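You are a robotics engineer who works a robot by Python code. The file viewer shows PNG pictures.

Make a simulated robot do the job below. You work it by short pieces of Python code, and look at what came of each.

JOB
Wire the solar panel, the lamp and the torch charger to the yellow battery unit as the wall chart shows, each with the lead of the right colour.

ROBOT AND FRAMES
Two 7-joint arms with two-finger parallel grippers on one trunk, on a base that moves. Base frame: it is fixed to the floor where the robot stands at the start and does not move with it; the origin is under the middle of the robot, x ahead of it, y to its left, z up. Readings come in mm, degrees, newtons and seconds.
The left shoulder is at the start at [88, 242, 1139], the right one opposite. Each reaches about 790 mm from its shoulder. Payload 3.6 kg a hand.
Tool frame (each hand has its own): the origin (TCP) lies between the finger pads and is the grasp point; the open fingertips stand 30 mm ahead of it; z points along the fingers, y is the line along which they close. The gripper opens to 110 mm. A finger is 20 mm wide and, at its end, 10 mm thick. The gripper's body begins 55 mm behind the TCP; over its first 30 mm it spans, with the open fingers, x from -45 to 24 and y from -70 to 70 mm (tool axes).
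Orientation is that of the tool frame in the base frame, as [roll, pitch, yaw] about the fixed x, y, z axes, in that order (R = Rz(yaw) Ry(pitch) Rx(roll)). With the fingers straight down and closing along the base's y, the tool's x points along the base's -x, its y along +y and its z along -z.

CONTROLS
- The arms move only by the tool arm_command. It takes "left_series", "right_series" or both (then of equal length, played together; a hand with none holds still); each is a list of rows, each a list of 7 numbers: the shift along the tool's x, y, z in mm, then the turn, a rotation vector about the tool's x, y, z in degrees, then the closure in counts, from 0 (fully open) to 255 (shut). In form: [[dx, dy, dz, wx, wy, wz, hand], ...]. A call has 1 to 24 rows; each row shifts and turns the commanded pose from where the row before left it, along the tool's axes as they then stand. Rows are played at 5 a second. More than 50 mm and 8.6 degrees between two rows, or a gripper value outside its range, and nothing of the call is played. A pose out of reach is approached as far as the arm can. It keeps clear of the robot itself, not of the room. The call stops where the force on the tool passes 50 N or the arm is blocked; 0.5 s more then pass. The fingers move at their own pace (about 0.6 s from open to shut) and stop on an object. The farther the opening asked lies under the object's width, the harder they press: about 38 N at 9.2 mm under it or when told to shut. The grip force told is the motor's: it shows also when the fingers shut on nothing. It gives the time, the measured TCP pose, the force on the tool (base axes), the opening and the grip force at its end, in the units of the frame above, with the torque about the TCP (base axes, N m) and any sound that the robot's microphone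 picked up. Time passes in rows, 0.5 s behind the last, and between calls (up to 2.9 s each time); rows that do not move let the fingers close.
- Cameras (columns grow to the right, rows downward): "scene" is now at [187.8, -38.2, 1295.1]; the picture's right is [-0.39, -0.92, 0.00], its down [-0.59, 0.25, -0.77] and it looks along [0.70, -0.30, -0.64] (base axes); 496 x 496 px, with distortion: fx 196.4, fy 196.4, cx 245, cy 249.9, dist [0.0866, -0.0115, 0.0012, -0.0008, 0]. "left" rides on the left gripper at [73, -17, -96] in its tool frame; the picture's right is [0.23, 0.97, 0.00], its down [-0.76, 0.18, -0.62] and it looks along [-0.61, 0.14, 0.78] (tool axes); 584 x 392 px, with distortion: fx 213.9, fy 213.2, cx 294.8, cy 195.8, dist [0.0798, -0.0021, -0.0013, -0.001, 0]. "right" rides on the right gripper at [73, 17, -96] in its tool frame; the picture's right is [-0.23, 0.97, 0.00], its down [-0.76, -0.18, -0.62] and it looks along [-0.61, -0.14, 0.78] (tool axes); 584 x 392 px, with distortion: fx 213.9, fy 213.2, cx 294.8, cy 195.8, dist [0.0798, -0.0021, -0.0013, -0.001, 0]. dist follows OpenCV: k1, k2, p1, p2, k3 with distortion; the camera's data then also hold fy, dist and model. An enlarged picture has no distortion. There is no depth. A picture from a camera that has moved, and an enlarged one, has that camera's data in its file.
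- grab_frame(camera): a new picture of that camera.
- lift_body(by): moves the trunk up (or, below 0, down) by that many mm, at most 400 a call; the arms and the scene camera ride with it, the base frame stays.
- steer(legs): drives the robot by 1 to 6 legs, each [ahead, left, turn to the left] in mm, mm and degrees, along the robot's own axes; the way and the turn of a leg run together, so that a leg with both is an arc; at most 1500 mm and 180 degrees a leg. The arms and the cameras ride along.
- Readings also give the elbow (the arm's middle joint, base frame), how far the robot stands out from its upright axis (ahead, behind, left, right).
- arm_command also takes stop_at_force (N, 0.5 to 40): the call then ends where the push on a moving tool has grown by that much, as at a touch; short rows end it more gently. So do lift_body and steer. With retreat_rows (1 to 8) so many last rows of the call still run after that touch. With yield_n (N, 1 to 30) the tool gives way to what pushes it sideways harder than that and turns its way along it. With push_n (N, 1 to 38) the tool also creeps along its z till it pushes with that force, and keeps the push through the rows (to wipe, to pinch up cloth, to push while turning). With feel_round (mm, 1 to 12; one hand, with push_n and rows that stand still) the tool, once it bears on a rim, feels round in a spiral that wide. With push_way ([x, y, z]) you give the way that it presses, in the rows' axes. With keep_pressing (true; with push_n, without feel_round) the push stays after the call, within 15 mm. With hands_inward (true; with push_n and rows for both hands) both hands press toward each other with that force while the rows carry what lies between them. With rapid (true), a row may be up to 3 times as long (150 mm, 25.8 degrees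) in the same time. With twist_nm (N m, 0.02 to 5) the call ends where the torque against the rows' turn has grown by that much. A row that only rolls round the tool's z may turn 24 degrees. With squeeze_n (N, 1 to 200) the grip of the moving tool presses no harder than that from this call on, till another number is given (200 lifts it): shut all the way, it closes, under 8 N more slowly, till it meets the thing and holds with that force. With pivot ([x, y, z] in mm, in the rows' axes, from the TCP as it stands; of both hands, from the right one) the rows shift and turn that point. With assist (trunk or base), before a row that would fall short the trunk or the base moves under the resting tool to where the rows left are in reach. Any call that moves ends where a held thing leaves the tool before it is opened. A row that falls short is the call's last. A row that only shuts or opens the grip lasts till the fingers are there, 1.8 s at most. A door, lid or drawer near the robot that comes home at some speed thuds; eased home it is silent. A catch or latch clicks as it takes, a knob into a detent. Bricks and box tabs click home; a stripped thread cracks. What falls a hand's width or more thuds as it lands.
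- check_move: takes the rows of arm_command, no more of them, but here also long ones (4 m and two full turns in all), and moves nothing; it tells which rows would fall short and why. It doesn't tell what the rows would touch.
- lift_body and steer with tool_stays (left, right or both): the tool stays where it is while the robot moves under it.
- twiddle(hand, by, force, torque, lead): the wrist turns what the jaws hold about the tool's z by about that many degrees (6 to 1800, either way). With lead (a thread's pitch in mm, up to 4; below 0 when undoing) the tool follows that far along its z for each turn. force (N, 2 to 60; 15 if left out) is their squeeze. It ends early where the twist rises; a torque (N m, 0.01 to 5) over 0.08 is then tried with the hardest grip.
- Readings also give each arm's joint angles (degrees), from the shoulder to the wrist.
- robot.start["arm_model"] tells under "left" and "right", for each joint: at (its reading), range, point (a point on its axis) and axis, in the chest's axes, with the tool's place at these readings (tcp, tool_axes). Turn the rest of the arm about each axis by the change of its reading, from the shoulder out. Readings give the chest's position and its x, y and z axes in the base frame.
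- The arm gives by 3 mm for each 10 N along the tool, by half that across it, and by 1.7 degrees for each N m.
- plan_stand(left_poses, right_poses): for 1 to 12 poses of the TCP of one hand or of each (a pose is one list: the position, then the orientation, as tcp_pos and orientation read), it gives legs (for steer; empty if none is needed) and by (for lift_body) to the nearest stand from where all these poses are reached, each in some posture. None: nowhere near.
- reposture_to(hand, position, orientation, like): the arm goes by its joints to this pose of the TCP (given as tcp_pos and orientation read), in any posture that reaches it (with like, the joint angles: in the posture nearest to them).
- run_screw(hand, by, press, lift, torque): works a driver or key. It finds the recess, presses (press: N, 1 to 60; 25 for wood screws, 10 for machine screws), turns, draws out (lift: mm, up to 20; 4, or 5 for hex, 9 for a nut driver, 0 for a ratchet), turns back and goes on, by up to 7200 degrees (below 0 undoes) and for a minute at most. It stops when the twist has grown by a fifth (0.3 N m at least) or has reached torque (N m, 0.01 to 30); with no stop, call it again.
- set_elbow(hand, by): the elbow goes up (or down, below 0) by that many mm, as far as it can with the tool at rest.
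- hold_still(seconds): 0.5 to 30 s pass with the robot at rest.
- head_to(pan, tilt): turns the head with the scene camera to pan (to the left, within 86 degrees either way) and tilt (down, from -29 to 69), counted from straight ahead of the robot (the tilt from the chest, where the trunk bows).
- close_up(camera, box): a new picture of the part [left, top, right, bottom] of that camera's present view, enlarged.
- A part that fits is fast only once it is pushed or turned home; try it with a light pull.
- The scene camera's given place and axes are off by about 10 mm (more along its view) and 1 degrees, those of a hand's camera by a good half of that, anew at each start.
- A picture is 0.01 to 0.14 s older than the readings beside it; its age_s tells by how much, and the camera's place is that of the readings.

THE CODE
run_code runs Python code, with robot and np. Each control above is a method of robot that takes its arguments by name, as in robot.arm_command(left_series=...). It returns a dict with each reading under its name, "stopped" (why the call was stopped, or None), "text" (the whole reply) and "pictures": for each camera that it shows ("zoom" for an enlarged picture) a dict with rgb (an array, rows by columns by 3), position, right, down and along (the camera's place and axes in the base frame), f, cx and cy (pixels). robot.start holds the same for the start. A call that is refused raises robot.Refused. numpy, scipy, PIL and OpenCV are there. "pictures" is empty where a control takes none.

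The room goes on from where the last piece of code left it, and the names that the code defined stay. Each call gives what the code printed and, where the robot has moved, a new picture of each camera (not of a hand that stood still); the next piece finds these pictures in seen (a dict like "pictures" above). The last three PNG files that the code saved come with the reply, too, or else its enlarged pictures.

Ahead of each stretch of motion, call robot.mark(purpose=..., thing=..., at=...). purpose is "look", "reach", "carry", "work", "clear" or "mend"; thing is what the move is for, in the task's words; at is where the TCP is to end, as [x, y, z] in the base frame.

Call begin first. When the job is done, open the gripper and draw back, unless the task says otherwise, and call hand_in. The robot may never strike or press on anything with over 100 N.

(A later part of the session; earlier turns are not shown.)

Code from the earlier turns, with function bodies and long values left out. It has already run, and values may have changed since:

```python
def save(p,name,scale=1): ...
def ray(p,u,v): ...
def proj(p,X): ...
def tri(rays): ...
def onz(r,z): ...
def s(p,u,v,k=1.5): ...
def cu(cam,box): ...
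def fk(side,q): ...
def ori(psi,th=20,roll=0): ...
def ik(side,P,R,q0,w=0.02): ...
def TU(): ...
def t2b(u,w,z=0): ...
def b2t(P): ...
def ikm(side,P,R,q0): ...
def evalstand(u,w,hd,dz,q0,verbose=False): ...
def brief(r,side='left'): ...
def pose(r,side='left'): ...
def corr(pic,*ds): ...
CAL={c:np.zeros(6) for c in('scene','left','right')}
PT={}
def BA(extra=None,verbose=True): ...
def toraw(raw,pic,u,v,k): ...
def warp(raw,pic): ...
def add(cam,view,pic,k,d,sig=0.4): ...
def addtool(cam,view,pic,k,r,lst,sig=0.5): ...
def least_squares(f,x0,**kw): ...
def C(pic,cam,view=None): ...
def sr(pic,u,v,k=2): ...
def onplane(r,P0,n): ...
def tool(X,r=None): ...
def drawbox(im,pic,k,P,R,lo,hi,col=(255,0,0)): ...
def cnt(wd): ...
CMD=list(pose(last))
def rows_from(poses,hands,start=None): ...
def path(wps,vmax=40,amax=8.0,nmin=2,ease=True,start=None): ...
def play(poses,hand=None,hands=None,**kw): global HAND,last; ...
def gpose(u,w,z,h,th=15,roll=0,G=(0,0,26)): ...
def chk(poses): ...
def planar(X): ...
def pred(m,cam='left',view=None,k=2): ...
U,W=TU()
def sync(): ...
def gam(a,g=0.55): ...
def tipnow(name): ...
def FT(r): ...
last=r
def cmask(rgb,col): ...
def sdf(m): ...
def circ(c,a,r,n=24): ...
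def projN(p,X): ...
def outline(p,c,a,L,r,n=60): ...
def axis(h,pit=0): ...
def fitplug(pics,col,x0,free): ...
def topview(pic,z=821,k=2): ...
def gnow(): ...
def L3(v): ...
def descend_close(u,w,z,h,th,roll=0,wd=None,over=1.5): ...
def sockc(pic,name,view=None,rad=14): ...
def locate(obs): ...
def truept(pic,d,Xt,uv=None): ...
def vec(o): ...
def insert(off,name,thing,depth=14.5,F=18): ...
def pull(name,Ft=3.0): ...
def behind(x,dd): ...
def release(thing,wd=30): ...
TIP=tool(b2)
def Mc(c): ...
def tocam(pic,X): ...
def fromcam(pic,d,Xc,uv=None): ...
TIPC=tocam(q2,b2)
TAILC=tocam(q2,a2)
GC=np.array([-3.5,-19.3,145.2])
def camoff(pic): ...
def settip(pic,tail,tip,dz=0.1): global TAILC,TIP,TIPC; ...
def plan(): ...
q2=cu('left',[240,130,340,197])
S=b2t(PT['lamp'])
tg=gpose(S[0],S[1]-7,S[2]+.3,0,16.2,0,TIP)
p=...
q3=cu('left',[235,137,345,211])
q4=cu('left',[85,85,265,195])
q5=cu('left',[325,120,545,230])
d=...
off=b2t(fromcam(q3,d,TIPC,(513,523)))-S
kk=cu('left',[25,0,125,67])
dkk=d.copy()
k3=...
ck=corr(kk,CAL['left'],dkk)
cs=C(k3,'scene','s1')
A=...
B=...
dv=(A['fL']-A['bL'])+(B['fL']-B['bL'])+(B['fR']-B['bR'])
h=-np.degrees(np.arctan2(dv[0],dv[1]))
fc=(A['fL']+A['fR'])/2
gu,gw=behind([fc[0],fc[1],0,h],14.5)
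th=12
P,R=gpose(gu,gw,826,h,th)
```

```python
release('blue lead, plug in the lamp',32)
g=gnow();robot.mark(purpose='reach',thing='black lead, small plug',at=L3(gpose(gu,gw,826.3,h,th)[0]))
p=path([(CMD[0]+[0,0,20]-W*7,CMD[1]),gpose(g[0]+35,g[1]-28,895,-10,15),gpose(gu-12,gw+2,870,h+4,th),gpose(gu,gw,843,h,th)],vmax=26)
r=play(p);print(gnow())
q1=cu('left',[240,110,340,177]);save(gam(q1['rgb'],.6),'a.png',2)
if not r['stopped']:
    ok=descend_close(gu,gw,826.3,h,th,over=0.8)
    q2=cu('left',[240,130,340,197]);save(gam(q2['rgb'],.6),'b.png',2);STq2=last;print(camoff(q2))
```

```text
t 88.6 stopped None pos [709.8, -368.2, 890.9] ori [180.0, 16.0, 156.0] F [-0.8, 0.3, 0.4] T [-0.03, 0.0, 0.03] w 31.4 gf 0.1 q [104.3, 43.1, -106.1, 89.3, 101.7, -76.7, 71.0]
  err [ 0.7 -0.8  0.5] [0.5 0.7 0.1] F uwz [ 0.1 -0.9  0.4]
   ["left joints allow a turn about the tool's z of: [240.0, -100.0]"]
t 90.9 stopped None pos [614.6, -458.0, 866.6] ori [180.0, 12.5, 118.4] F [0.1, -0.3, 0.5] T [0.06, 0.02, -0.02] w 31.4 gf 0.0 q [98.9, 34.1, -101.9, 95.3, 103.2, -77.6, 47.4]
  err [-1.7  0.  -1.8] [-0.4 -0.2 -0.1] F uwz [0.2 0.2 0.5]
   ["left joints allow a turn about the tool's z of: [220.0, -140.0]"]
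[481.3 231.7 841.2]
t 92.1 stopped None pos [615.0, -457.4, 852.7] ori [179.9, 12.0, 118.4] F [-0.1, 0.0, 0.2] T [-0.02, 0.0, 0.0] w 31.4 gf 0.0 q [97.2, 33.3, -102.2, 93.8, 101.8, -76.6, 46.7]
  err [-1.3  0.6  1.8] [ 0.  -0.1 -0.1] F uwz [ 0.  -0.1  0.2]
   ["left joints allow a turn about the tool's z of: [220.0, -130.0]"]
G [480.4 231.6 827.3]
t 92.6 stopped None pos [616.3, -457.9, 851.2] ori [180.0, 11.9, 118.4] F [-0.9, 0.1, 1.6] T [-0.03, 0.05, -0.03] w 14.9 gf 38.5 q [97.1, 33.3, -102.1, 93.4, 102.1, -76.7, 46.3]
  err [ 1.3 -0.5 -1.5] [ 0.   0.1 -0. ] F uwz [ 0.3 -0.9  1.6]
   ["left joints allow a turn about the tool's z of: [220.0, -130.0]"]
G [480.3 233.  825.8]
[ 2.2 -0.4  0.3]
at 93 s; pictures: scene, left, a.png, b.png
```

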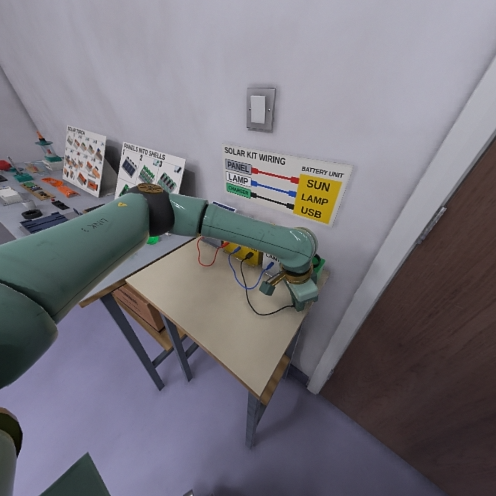

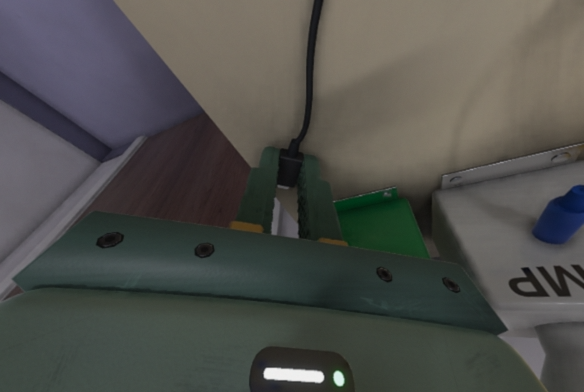

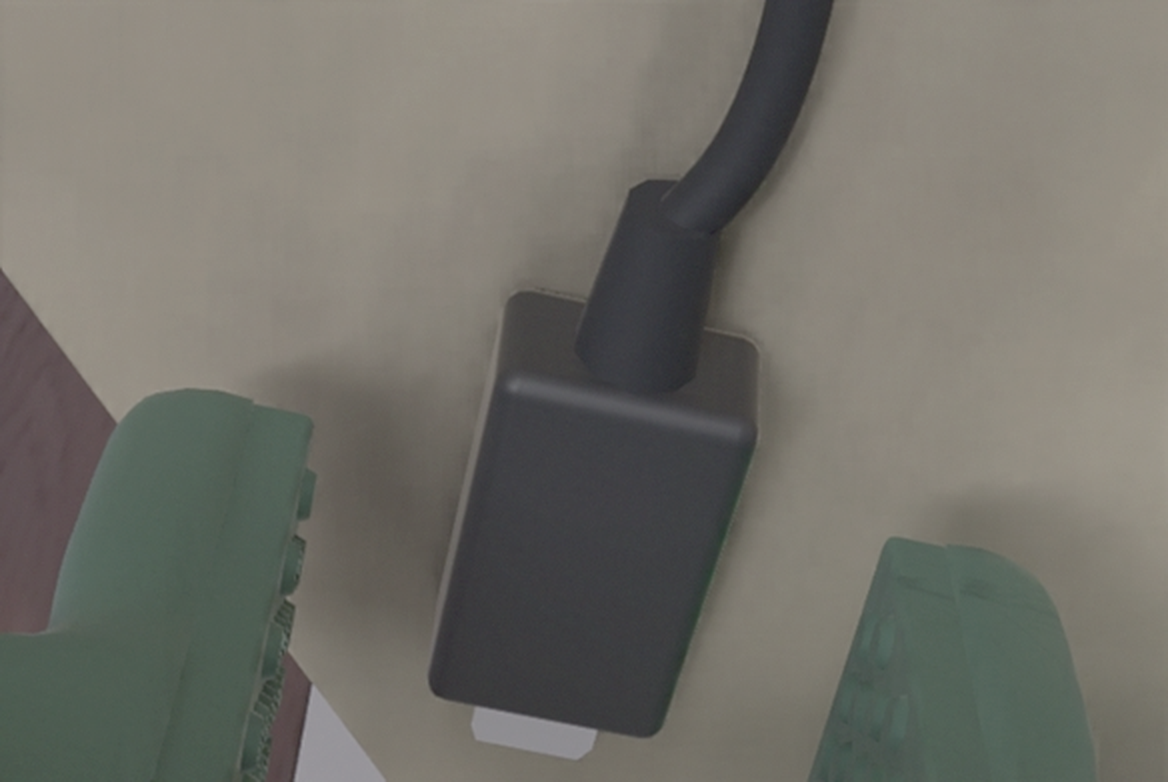

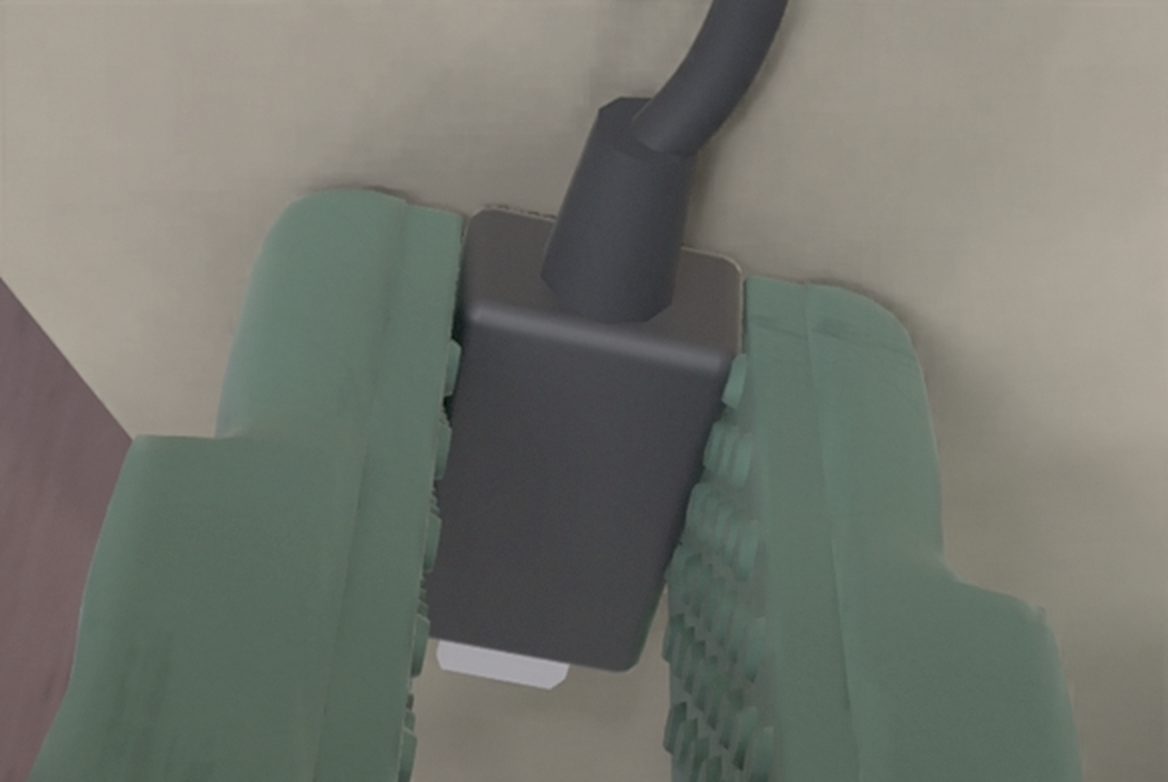

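```python
c2=C(q2,'left');Gw=fromcam(q2,np.zeros(6),GC)
print([b2t(onz(sr(c2,*uv),Gw[2]+dz)) for uv,dz in(((473,205),-6.2),((744,257),-6.2),((742,362),3.6),((636,675),3.6))])
settip(q2,(645,137),(497.5,680.5),dz=-0.4)
S=b2t(PT['charger'])+[0,0,1.0]
sync();tg=gpose(S[0],S[1]-7,S[2],0,12,0,TIP)
p=path([gpose(477,233,846,-33,12),gpose(S[0]+3,S[1]-24,S[2]-1,-6,12,0,TIP),tg],vmax=14,amax=6);print(len(p))
robot.mark(purpose='carry',thing='black lead, small plug to the torch charger socket',at=L3(gpose(S[0],S[1]+6.5,S[2],0,12,0,TIP)[0]))
r=play(p);print(tipnow('charger'))
q3=cu('left',[235,137,345,211]);save(gam(q3['rgb'],.6),'a.png',2);pred(q3)
print(proj(C(q3,'left'),fromcam(q3,np.zeros(6),TIPC))*2,proj(C(q3,'left'),fromcam(q3,np.zeros(6),TAILC))*2)
q5=cu('left',[325,120,545,230]);save(gam(q5['rgb'],.8),'b.png',2);pred(q5)
q8=cu('scene',[272,255,317,300]);save(gam(q8['rgb'],.6),'c.png',2)
```

```text
[array([478.9, 220.5, 819.2]), array([466.3, 229.8, 819.2]), array([466. , 229.2, 829. ]), array([482. , 249.9, 829. ])]
len 43.48689436881261 [-22.2  -0.8  31.1] [ -9.1  -5.6 162.5]
9
t 94.7 stopped None pos [658.9, -444.4, 891.4] ori [179.8, 12.0, 155.7] F [-0.7, 0.1, 0.0] T [0.05, -0.02, -0.02] w 14.9 gf 38.5 q [105.8, 30.9, -107.2, 88.3, 107.2, -81.6, 82.2]
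  err [-0.2  3.1  0.4] [ 0.2 -0.1  0. ] F uwz [ 0.2 -0.7  0. ]
   ["left joints allow a turn about the tool's z of: [260.0, -100.0]"]
[-2.8 -8.5  1.4]
{'cL': (818, 234), 'cR': (207, 112), 'charger': (458, 606)}
[506.  542.2] [639.3  51.1]
{'bR': (694, 450), 'blamp': (1122, 746), 'lL': (459, 406), 'lR': (189, 351), 'lamp': (366, 613), 'usb': (842, 698)}
at 95 s; pictures: scene, left, a.png, b.png, c.png
```

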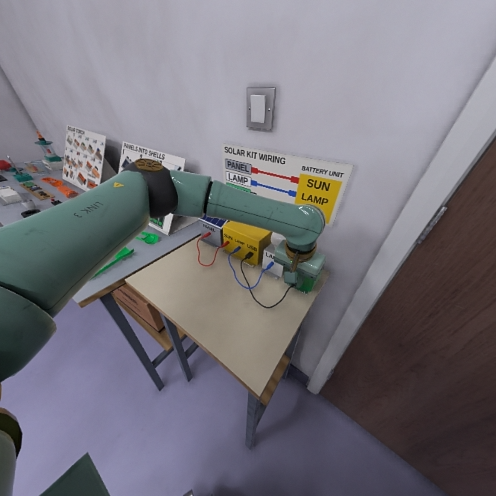

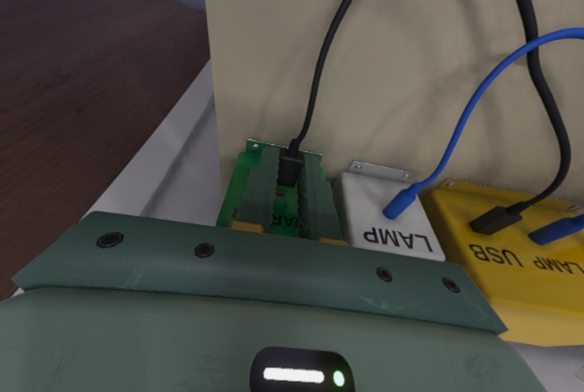

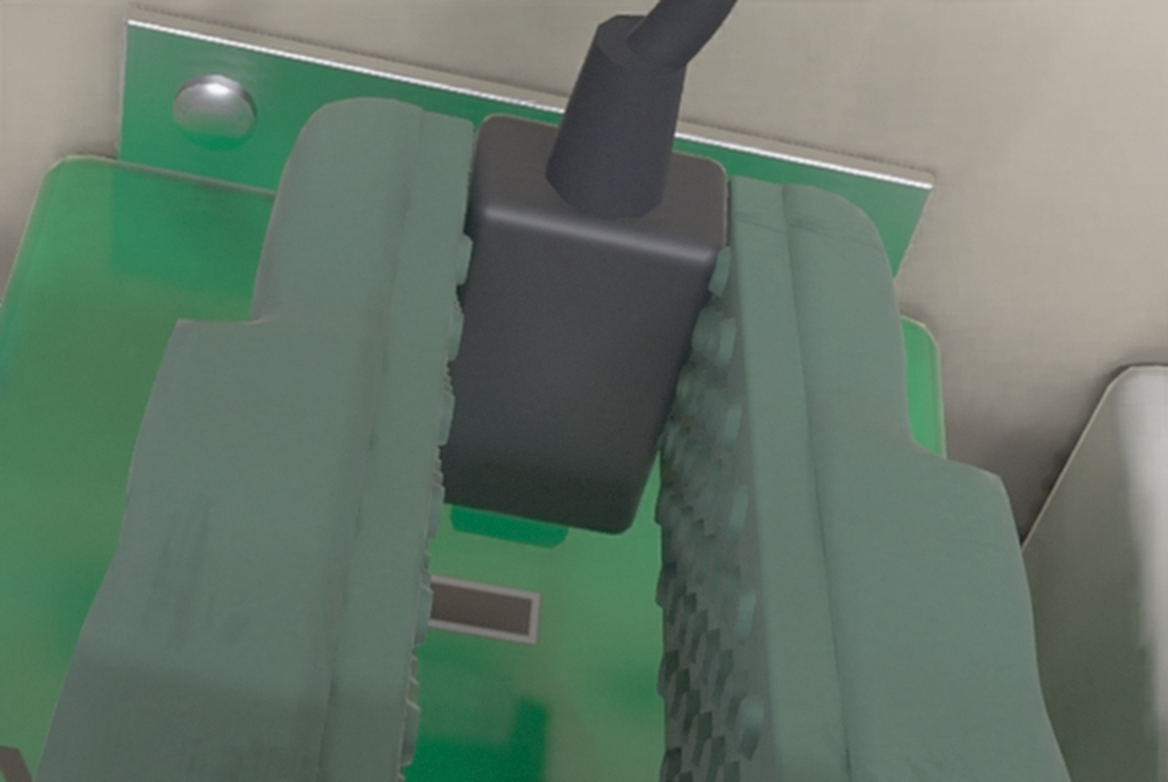

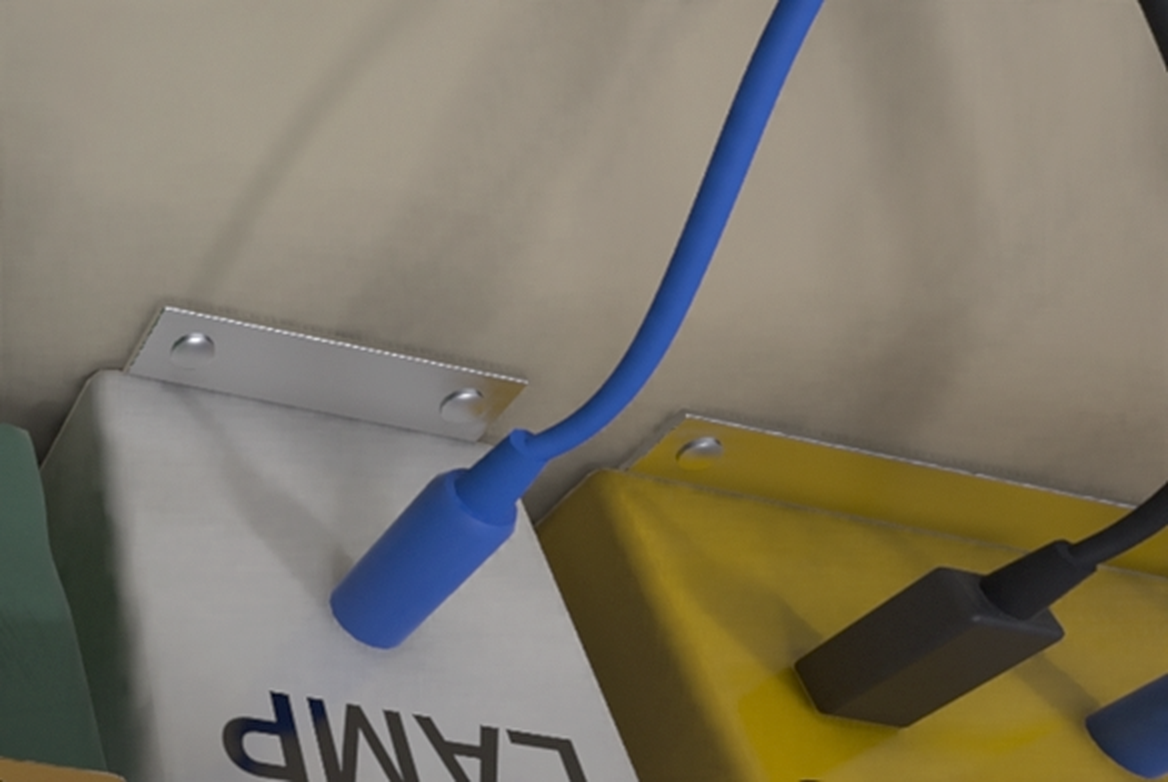

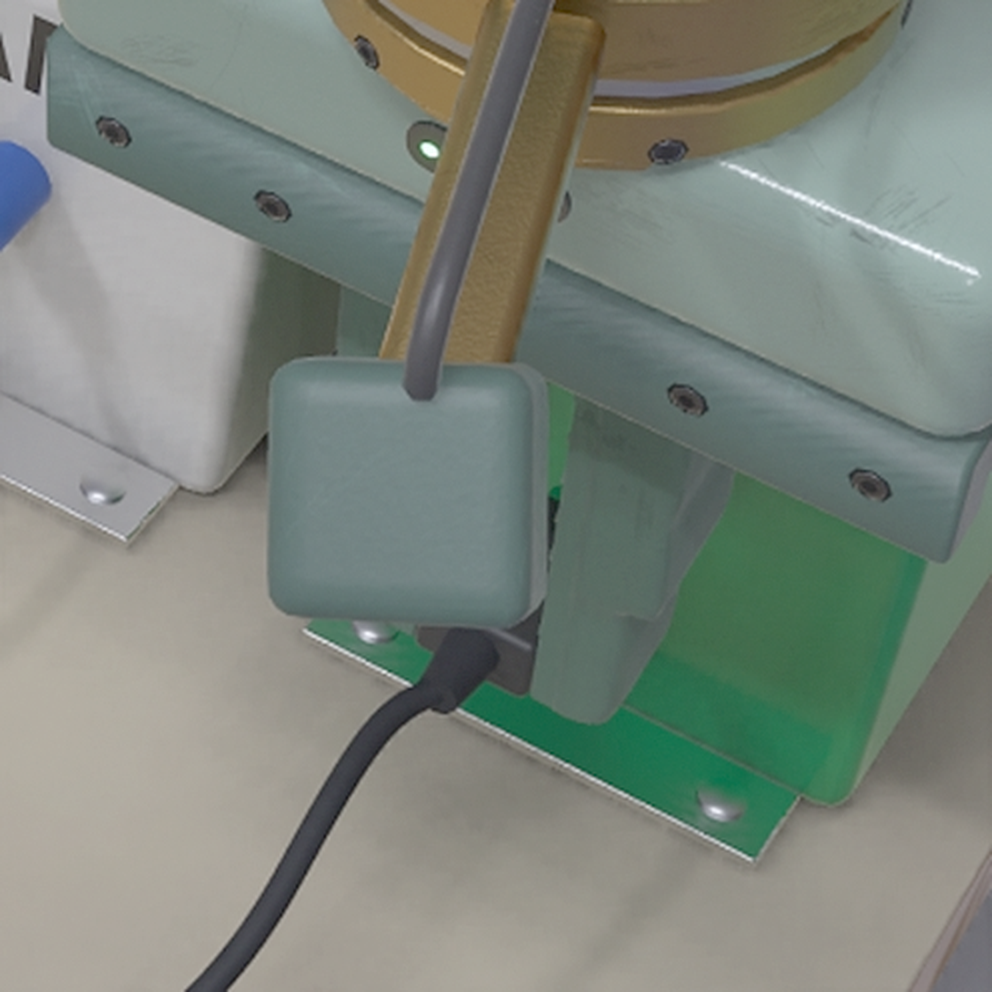

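```python
PT['chB']=PT['charger']+vec([-5.35,0,-2.62]);PT['chT']=PT['charger']+vec([-5.35,0,2.62])
d=locate([(q3,'chB',(541,593)),(q3,'chT',(537,645)),(q3,'cR',(215,111)),(q5,'lR',(193,350)),(q5,'lL',(463,405))])
off=b2t(fromcam(q3,d,TIPC,(506,541)))-S;print(off,b2t(fromcam(q3,d,TAILC))-S)
BIAS=off-tipnow('charger')
sync();r=play(path([(CMD[0]+vec(np.array([-.2,-2.5,.1])-off),CMD[1])],vmax=3,ease=False),stop_at_force=4);print(tipnow('charger')+BIAS)
q6=cu('left',[235,137,345,211]);save(gam(q6['rgb'],.6),'a.png',2)
q7=cu('left',[325,120,545,230]);save(gam(q7['rgb'],.8),'b.png',2)
```

```text
view [-0.75 -0.06 -0.09 -0.04  0.01  0.06] res 0.6722273066510973
[-1.4 -8.4 -0.5] [ -1.4 -51.8  -0.4]
t 96.4 stopped None pos [664.5, -448.4, 891.8] ori [179.8, 12.1, 155.6] F [0.7, 0.1, -0.2] T [0.01, 0.01, -0.01] w 14.9 gf 37.8 q [105.5, 30.3, -106.8, 86.6, 107.6, -81.7, 81.1]
  err [ 0.7 -0.5 -0.2] [-0.  -0.1 -0.1] F uwz [-0.4  0.6 -0.2]
   ["left joints allow a turn about the tool's z of: [260.0, -100.0]"]
[-0.  -1.6 -0.1]
at 96 s; pictures: scene, left, a.png, b.png
```

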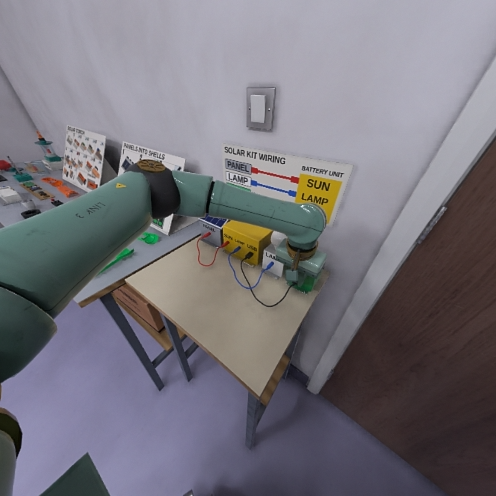

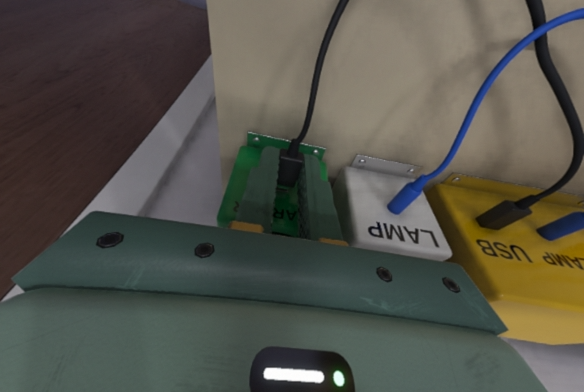

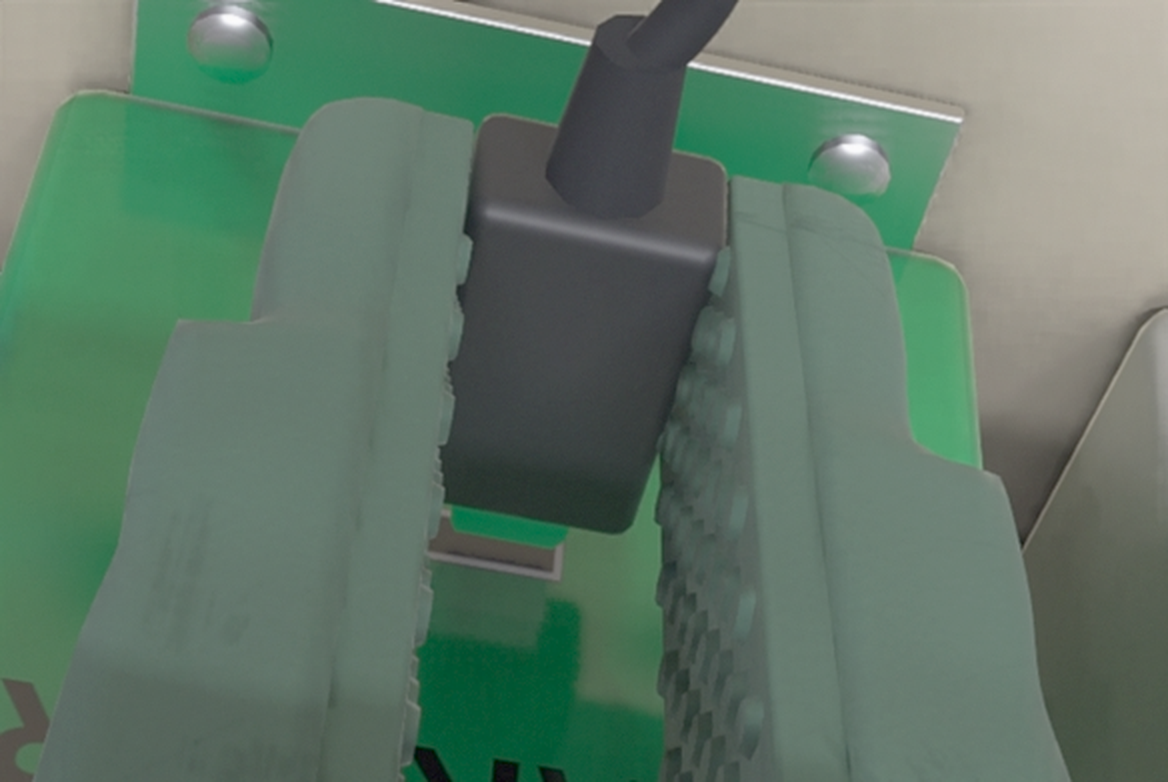

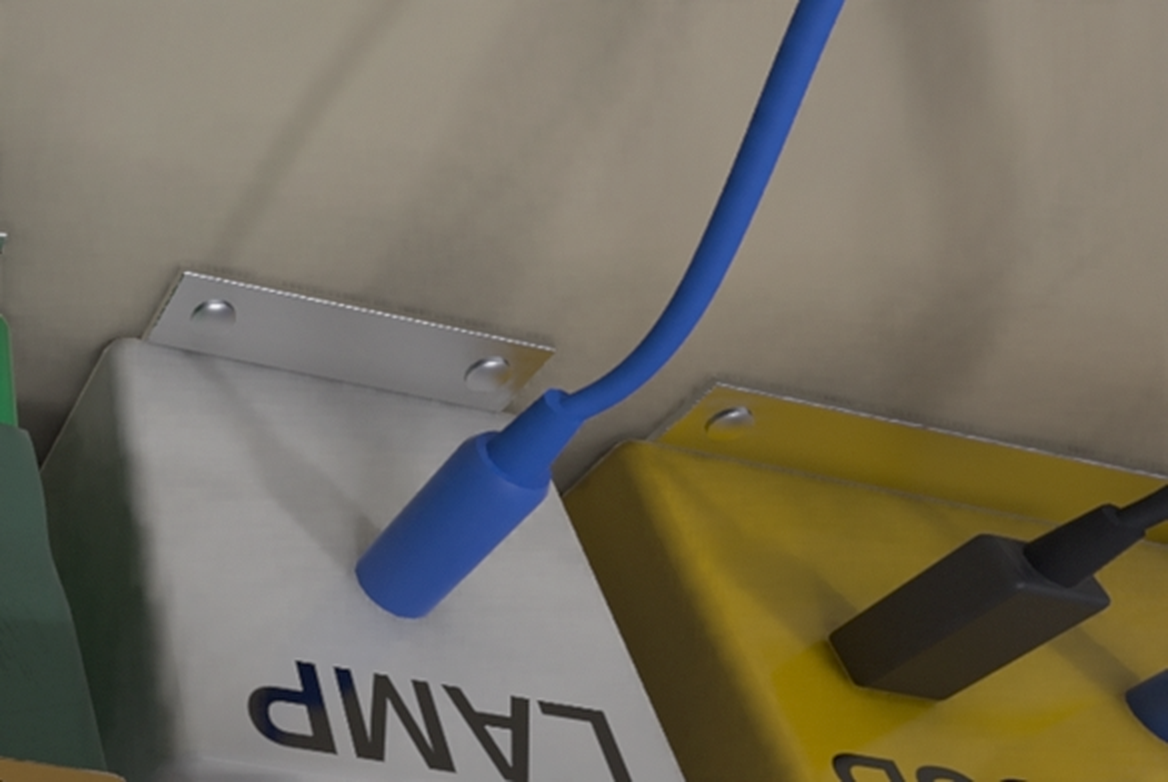

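```python
d=locate([(q6,'chT',(561,581)),(q6,'cR',(230,43)),(q6,'cL',(850,169)),(q7,'lR',(214,317)),(q7,'lL',(487,374))])
off=b2t(fromcam(q6,d,TIPC,(506,541)))-S;print(off)
BIAS=off-tipnow('charger')
if abs(off[0])<1.5 and abs(off[2])<1.5:
    r=insert(off-[0,0,.1],'charger','black lead, small plug into the torch charger socket',depth=12)
    if 'snap' in r['text']: r=pull('charger',2.3)
    q6=cu('left',[235,137,345,211]);save(gam(q6['rgb'],.6),'a.png',2)
```

```text
view [ 0.62  0.39  0.69 -0.03  0.03  0.07] res 1.2394892329998615
[-0.9 -2.2  0.7]
t 98.3 stopped None pos [672.0, -452.9, 893.3] ori [179.9, 11.3, 155.6] F [-10.6, 6.1, 0.7] T [0.15, 0.29, 0.03] w 14.9 gf 38.1 q [104.8, 28.6, -106.2, 82.5, 109.2, -82.3, 78.5]
  err [-5.1  2.2  2.1] [ 0.2  0.8 -0. ] F uwz [ -1.2 -12.2   0.7]
   ["left joints allow a turn about the tool's z of: [250.0, -110.0]", 'heard: snap']
F uwz [ -1.2  -12.17   0.7 ] T uwz [-0.33  0.02  0.03]
tip [0.2 6.1 1.8]
t 99.2 stopped None pos [671.7, -452.8, 893.0] ori [179.9, 12.1, 155.8] F [1.3, -0.5, 0.2] T [-0.03, -0.06, -0.05] w 14.9 gf 37.5 q [105.0, 29.2, -106.3, 84.1, 107.8, -81.8, 79.7]
  err [ 5.2 -2.4 -0.3] [-0.3 -0.7  0.2] F uwz [-0.1  1.4  0.2]
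   ["left joints allow a turn about the tool's z of: [250.0, -110.0]"]
F uwz [-0.08  1.39  0.2 ] T uwz [ 0.07 -0.   -0.05]
pulled 5.979625441840926 moved [-0.1  0.1  0.1]
at 99 s; pictures: scene, left, a.png
```

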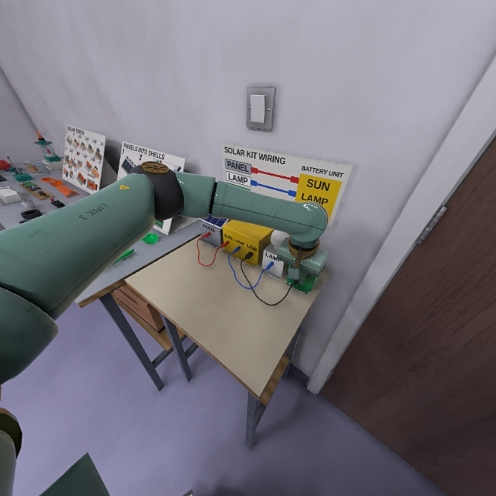

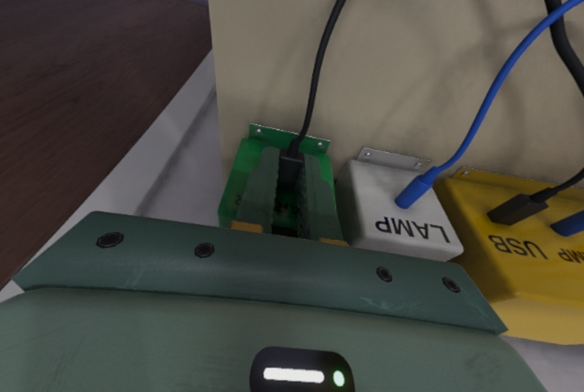

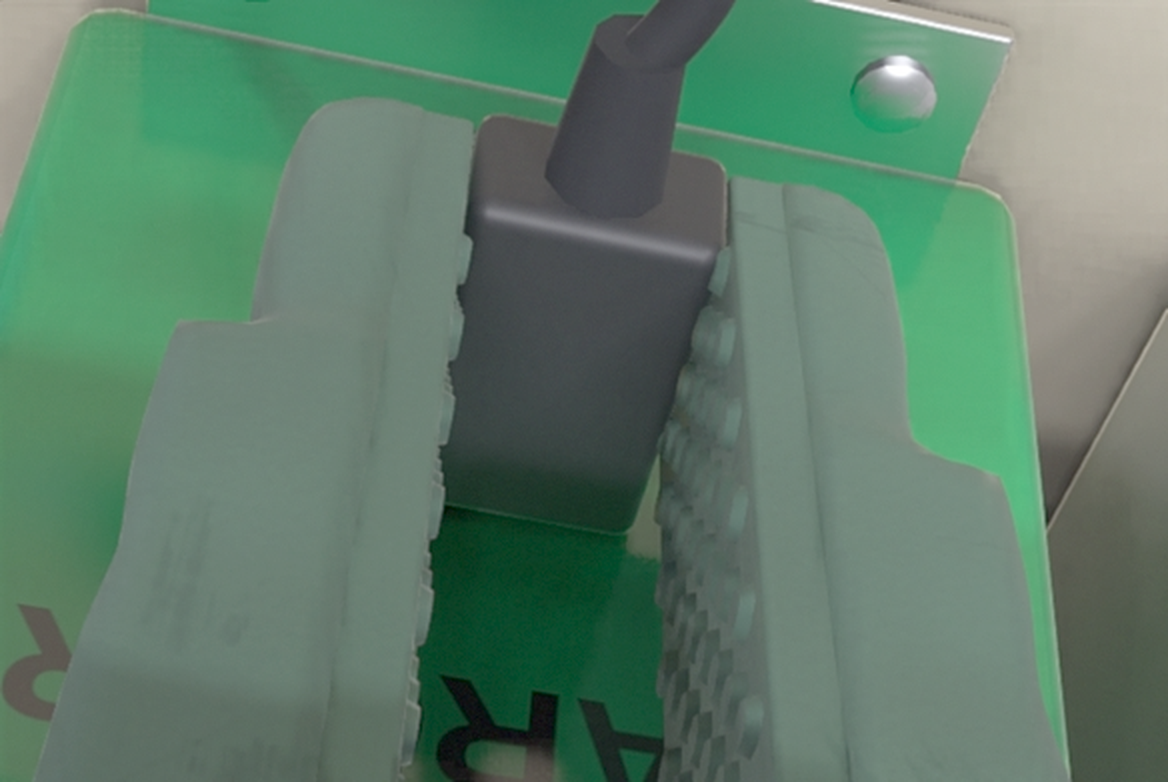

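```python
t0=tipnow('charger');r=robot.hold_still(seconds=0.5);last=r;FT(r);print(r['left_mean force'],tipnow('charger')-t0)
if W@r['left_mean force']<1.8: r=pull('charger',2.8)
if abs((tipnow('charger')-t0)[1])<0.6:
    sync();fin=gpose(465,150,1060,0,8)
    robot.mark(purpose='clear',thing='black lead, plug in the torch charger',at=L3(fin[0]))
    play([tuple(CMD)],hands=[cnt(34)]);sync()
    p=path([(CMD[0]+[0,0,28]-W*8,CMD[1]),fin],vmax=34)
    r=play(p,hand=0)
    f1=cu('scene',[190,195,335,340]);save(gam(f1['rgb'],.8),'a.png',2)
    f2=cu('scene',[192,212,262,282]);save(gam(f2['rgb'],.8),'b.png',2)
    f3=cu('scene',[255,238,325,308]);save(gam(f3['rgb'],.8),'c.png',2)
```

```text
F uwz [0.34 1.91 1.6 ] T uwz [ 0.07 -0.06  0.  ]
[2.06, -1.53, 1.02] [ 0.1 -0.  -0.1]
t 100.9 stopped None pos [671.3, -454.2, 889.3] ori [179.9, 12.1, 155.8] F [-0.7, 0.0, -0.2] T [0.01, 0.01, 0.01] w 33.6 gf 0.0 q [104.8, 29.0, -106.3, 83.8, 107.7, -81.6, 79.6]
  err [-0.3 -1.4 -3.6] [0.  0.1 0.1] F uwz [ 0.3 -0.6 -0.2]
   ["left joints allow a turn about the tool's z of: [250.0, -110.0]"]
t 103.1 stopped None pos [543.7, -411.6, 1085.5] ori [179.8, 8.0, 155.5] F [-0.3, -0.7, -0.1] T [-0.01, -0.01, -0.03] w 109.8 gf 0.1 q [134.5, 37.0, -104.5, 109.8, 140.8, -101.9, 100.1]
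  err [-2.5  1.5 -0.2] [ 0.2 -0.1 -0.2] F uwz [ 0.8  0.  -0.1]
   ["left joints allow a turn about the tool's z of: [320.0, -110.0]"]
at 103 s; pictures: scene, left, a.png, b.png, c.png
```

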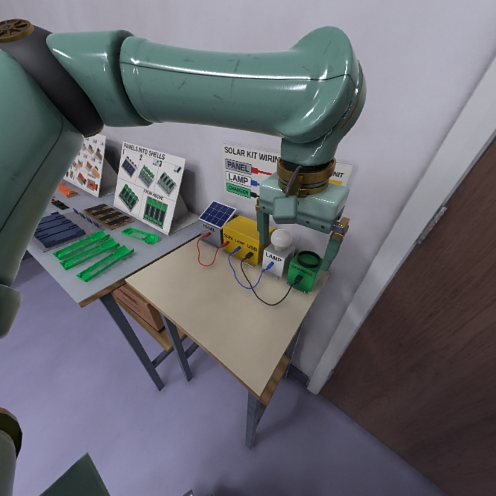

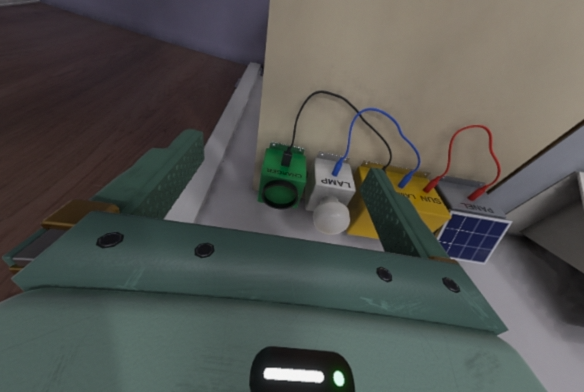

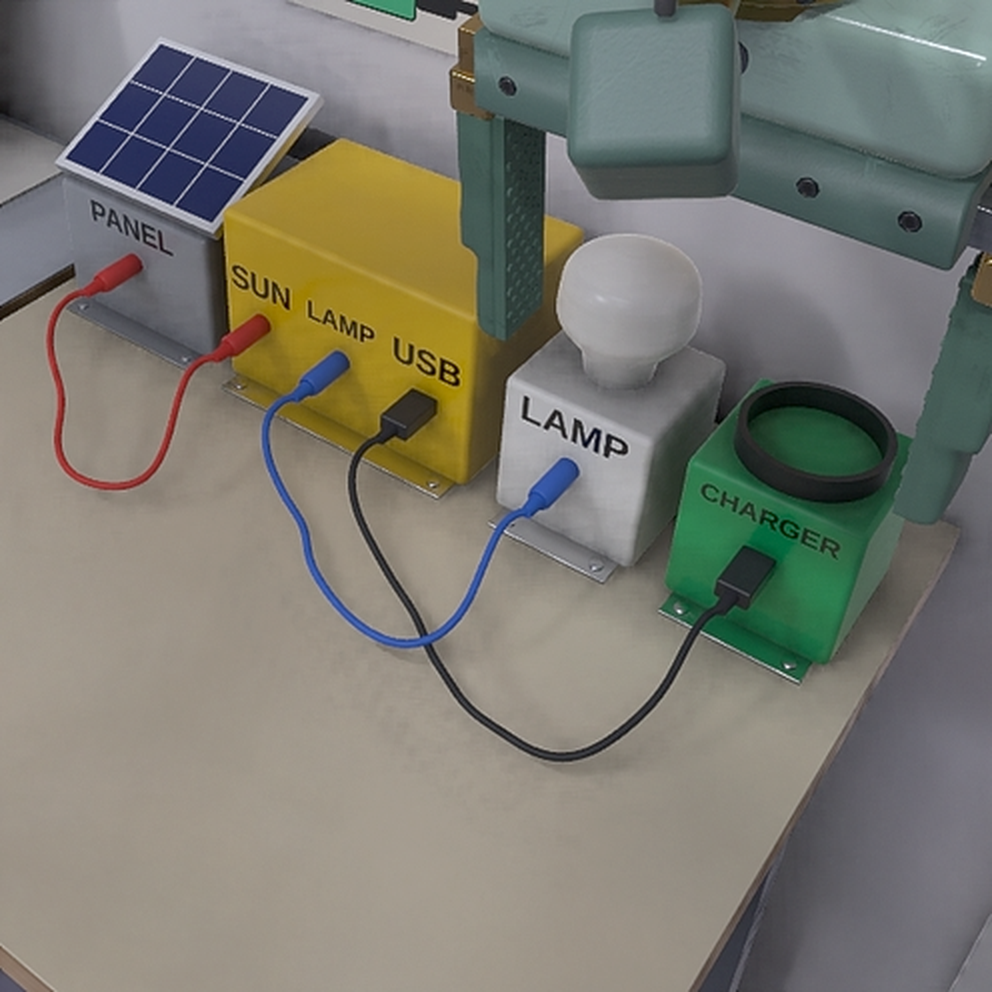

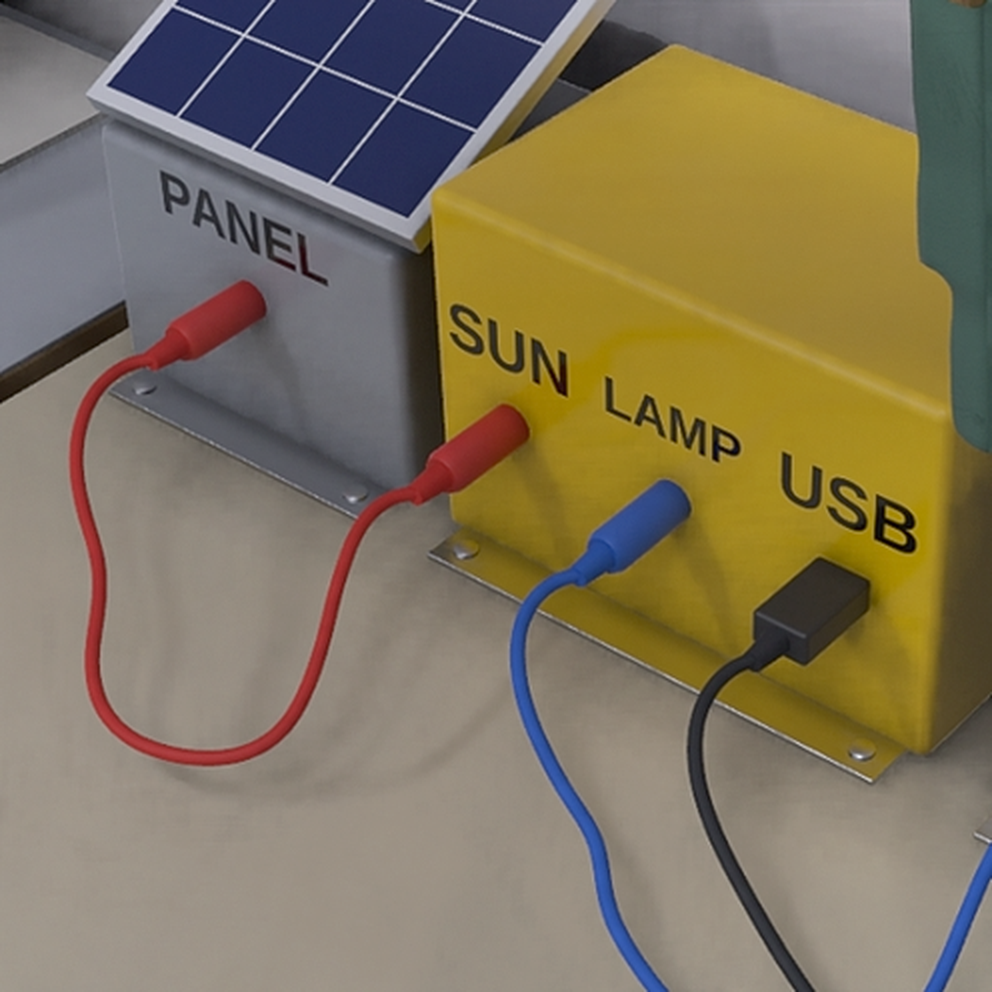

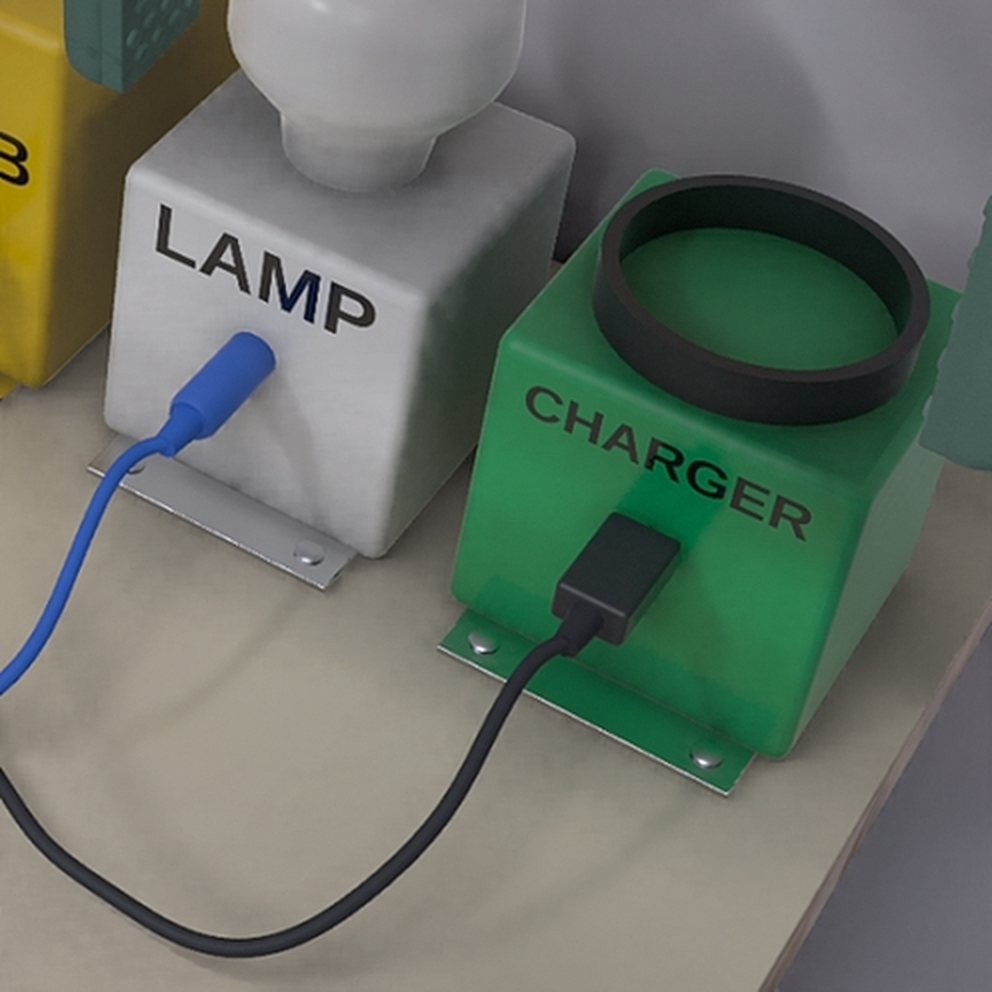

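```python
e1=cu('left',[260,125,370,200]);save(gam(e1['rgb'],.65),'a.png',2)
e2=cu('left',[385,155,500,225]);save(gam(e2['rgb'],.65),'b.png',2)
for n,col,pics in(('panel','red',[C(e2,'left'),C(f2,'scene','s1')]),('sun','red',[C(e2,'left'),C(f2,'scene','s1')]),('blamp','blue',[C(e2,'left'),C(f2,'scene','s1')]),('lamp','blue',[C(e1,'left'),C(f3,'scene','s1')])):
    S0=b2t(PT[n]);x,e=fitplug(pics,col,[S0[0],S0[1]-14,S0[2],0,28,5.8,0],[0,1,3]);print(n,'gap',round(S0[1]-14-x[1],1),x[3].round(1),e)
```

```text
panel gap -0.1 -0.5 0.5686309306544393
sun gap -0.5 0.3 0.5385592497831253
blamp gap -0.0 1.9 0.6536671267542397
lamp gap -1.0 0.3 0.37568407618705935
at 103 s; pictures: a.png, b.png
```

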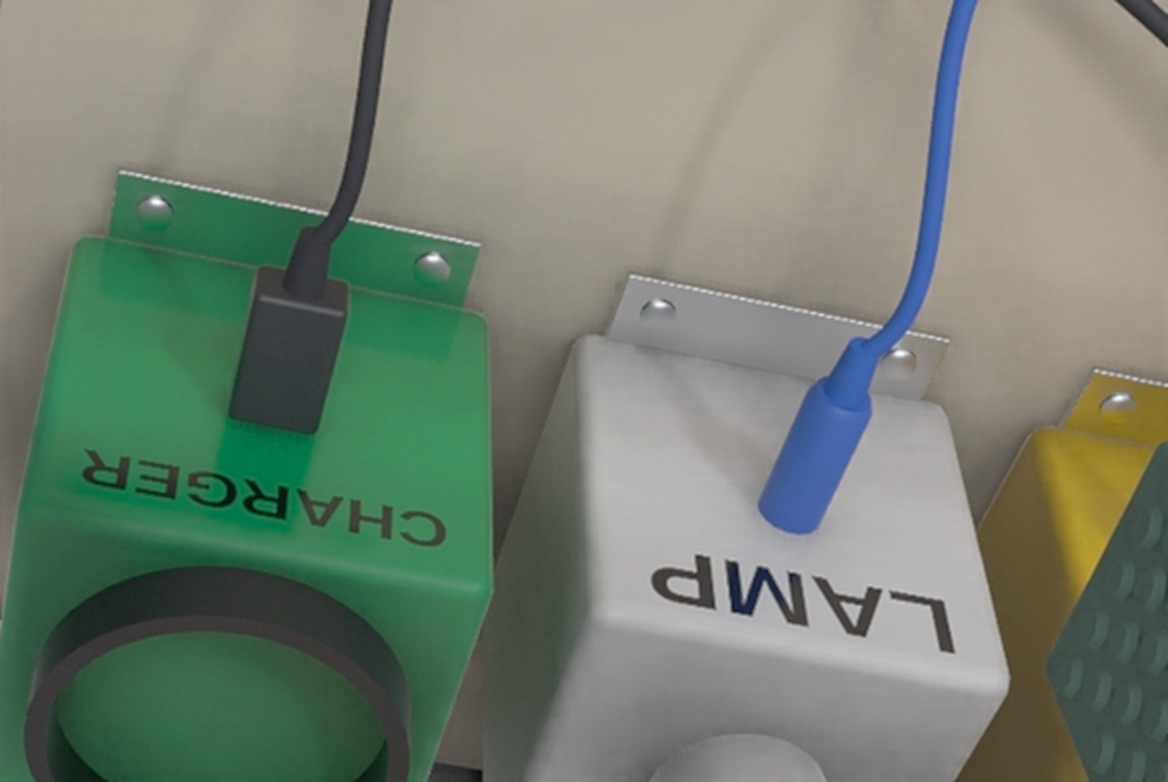

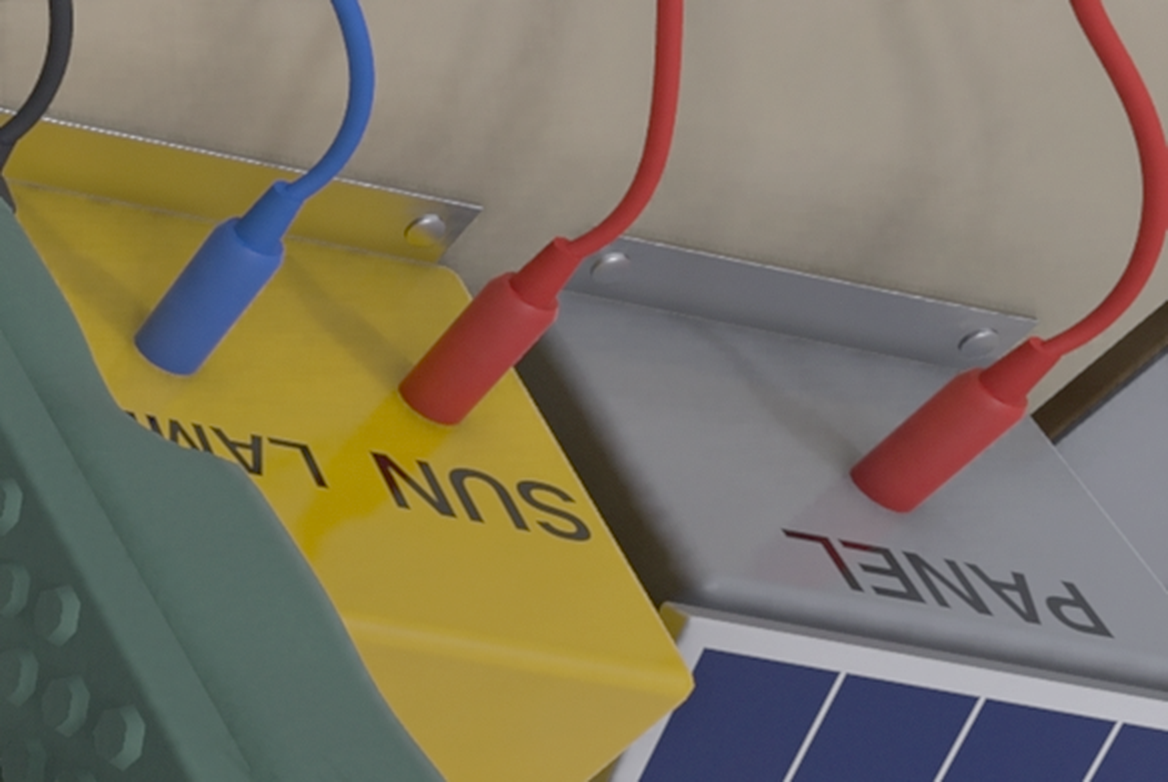

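Request:
hand_in()

```text
Handed in.
```

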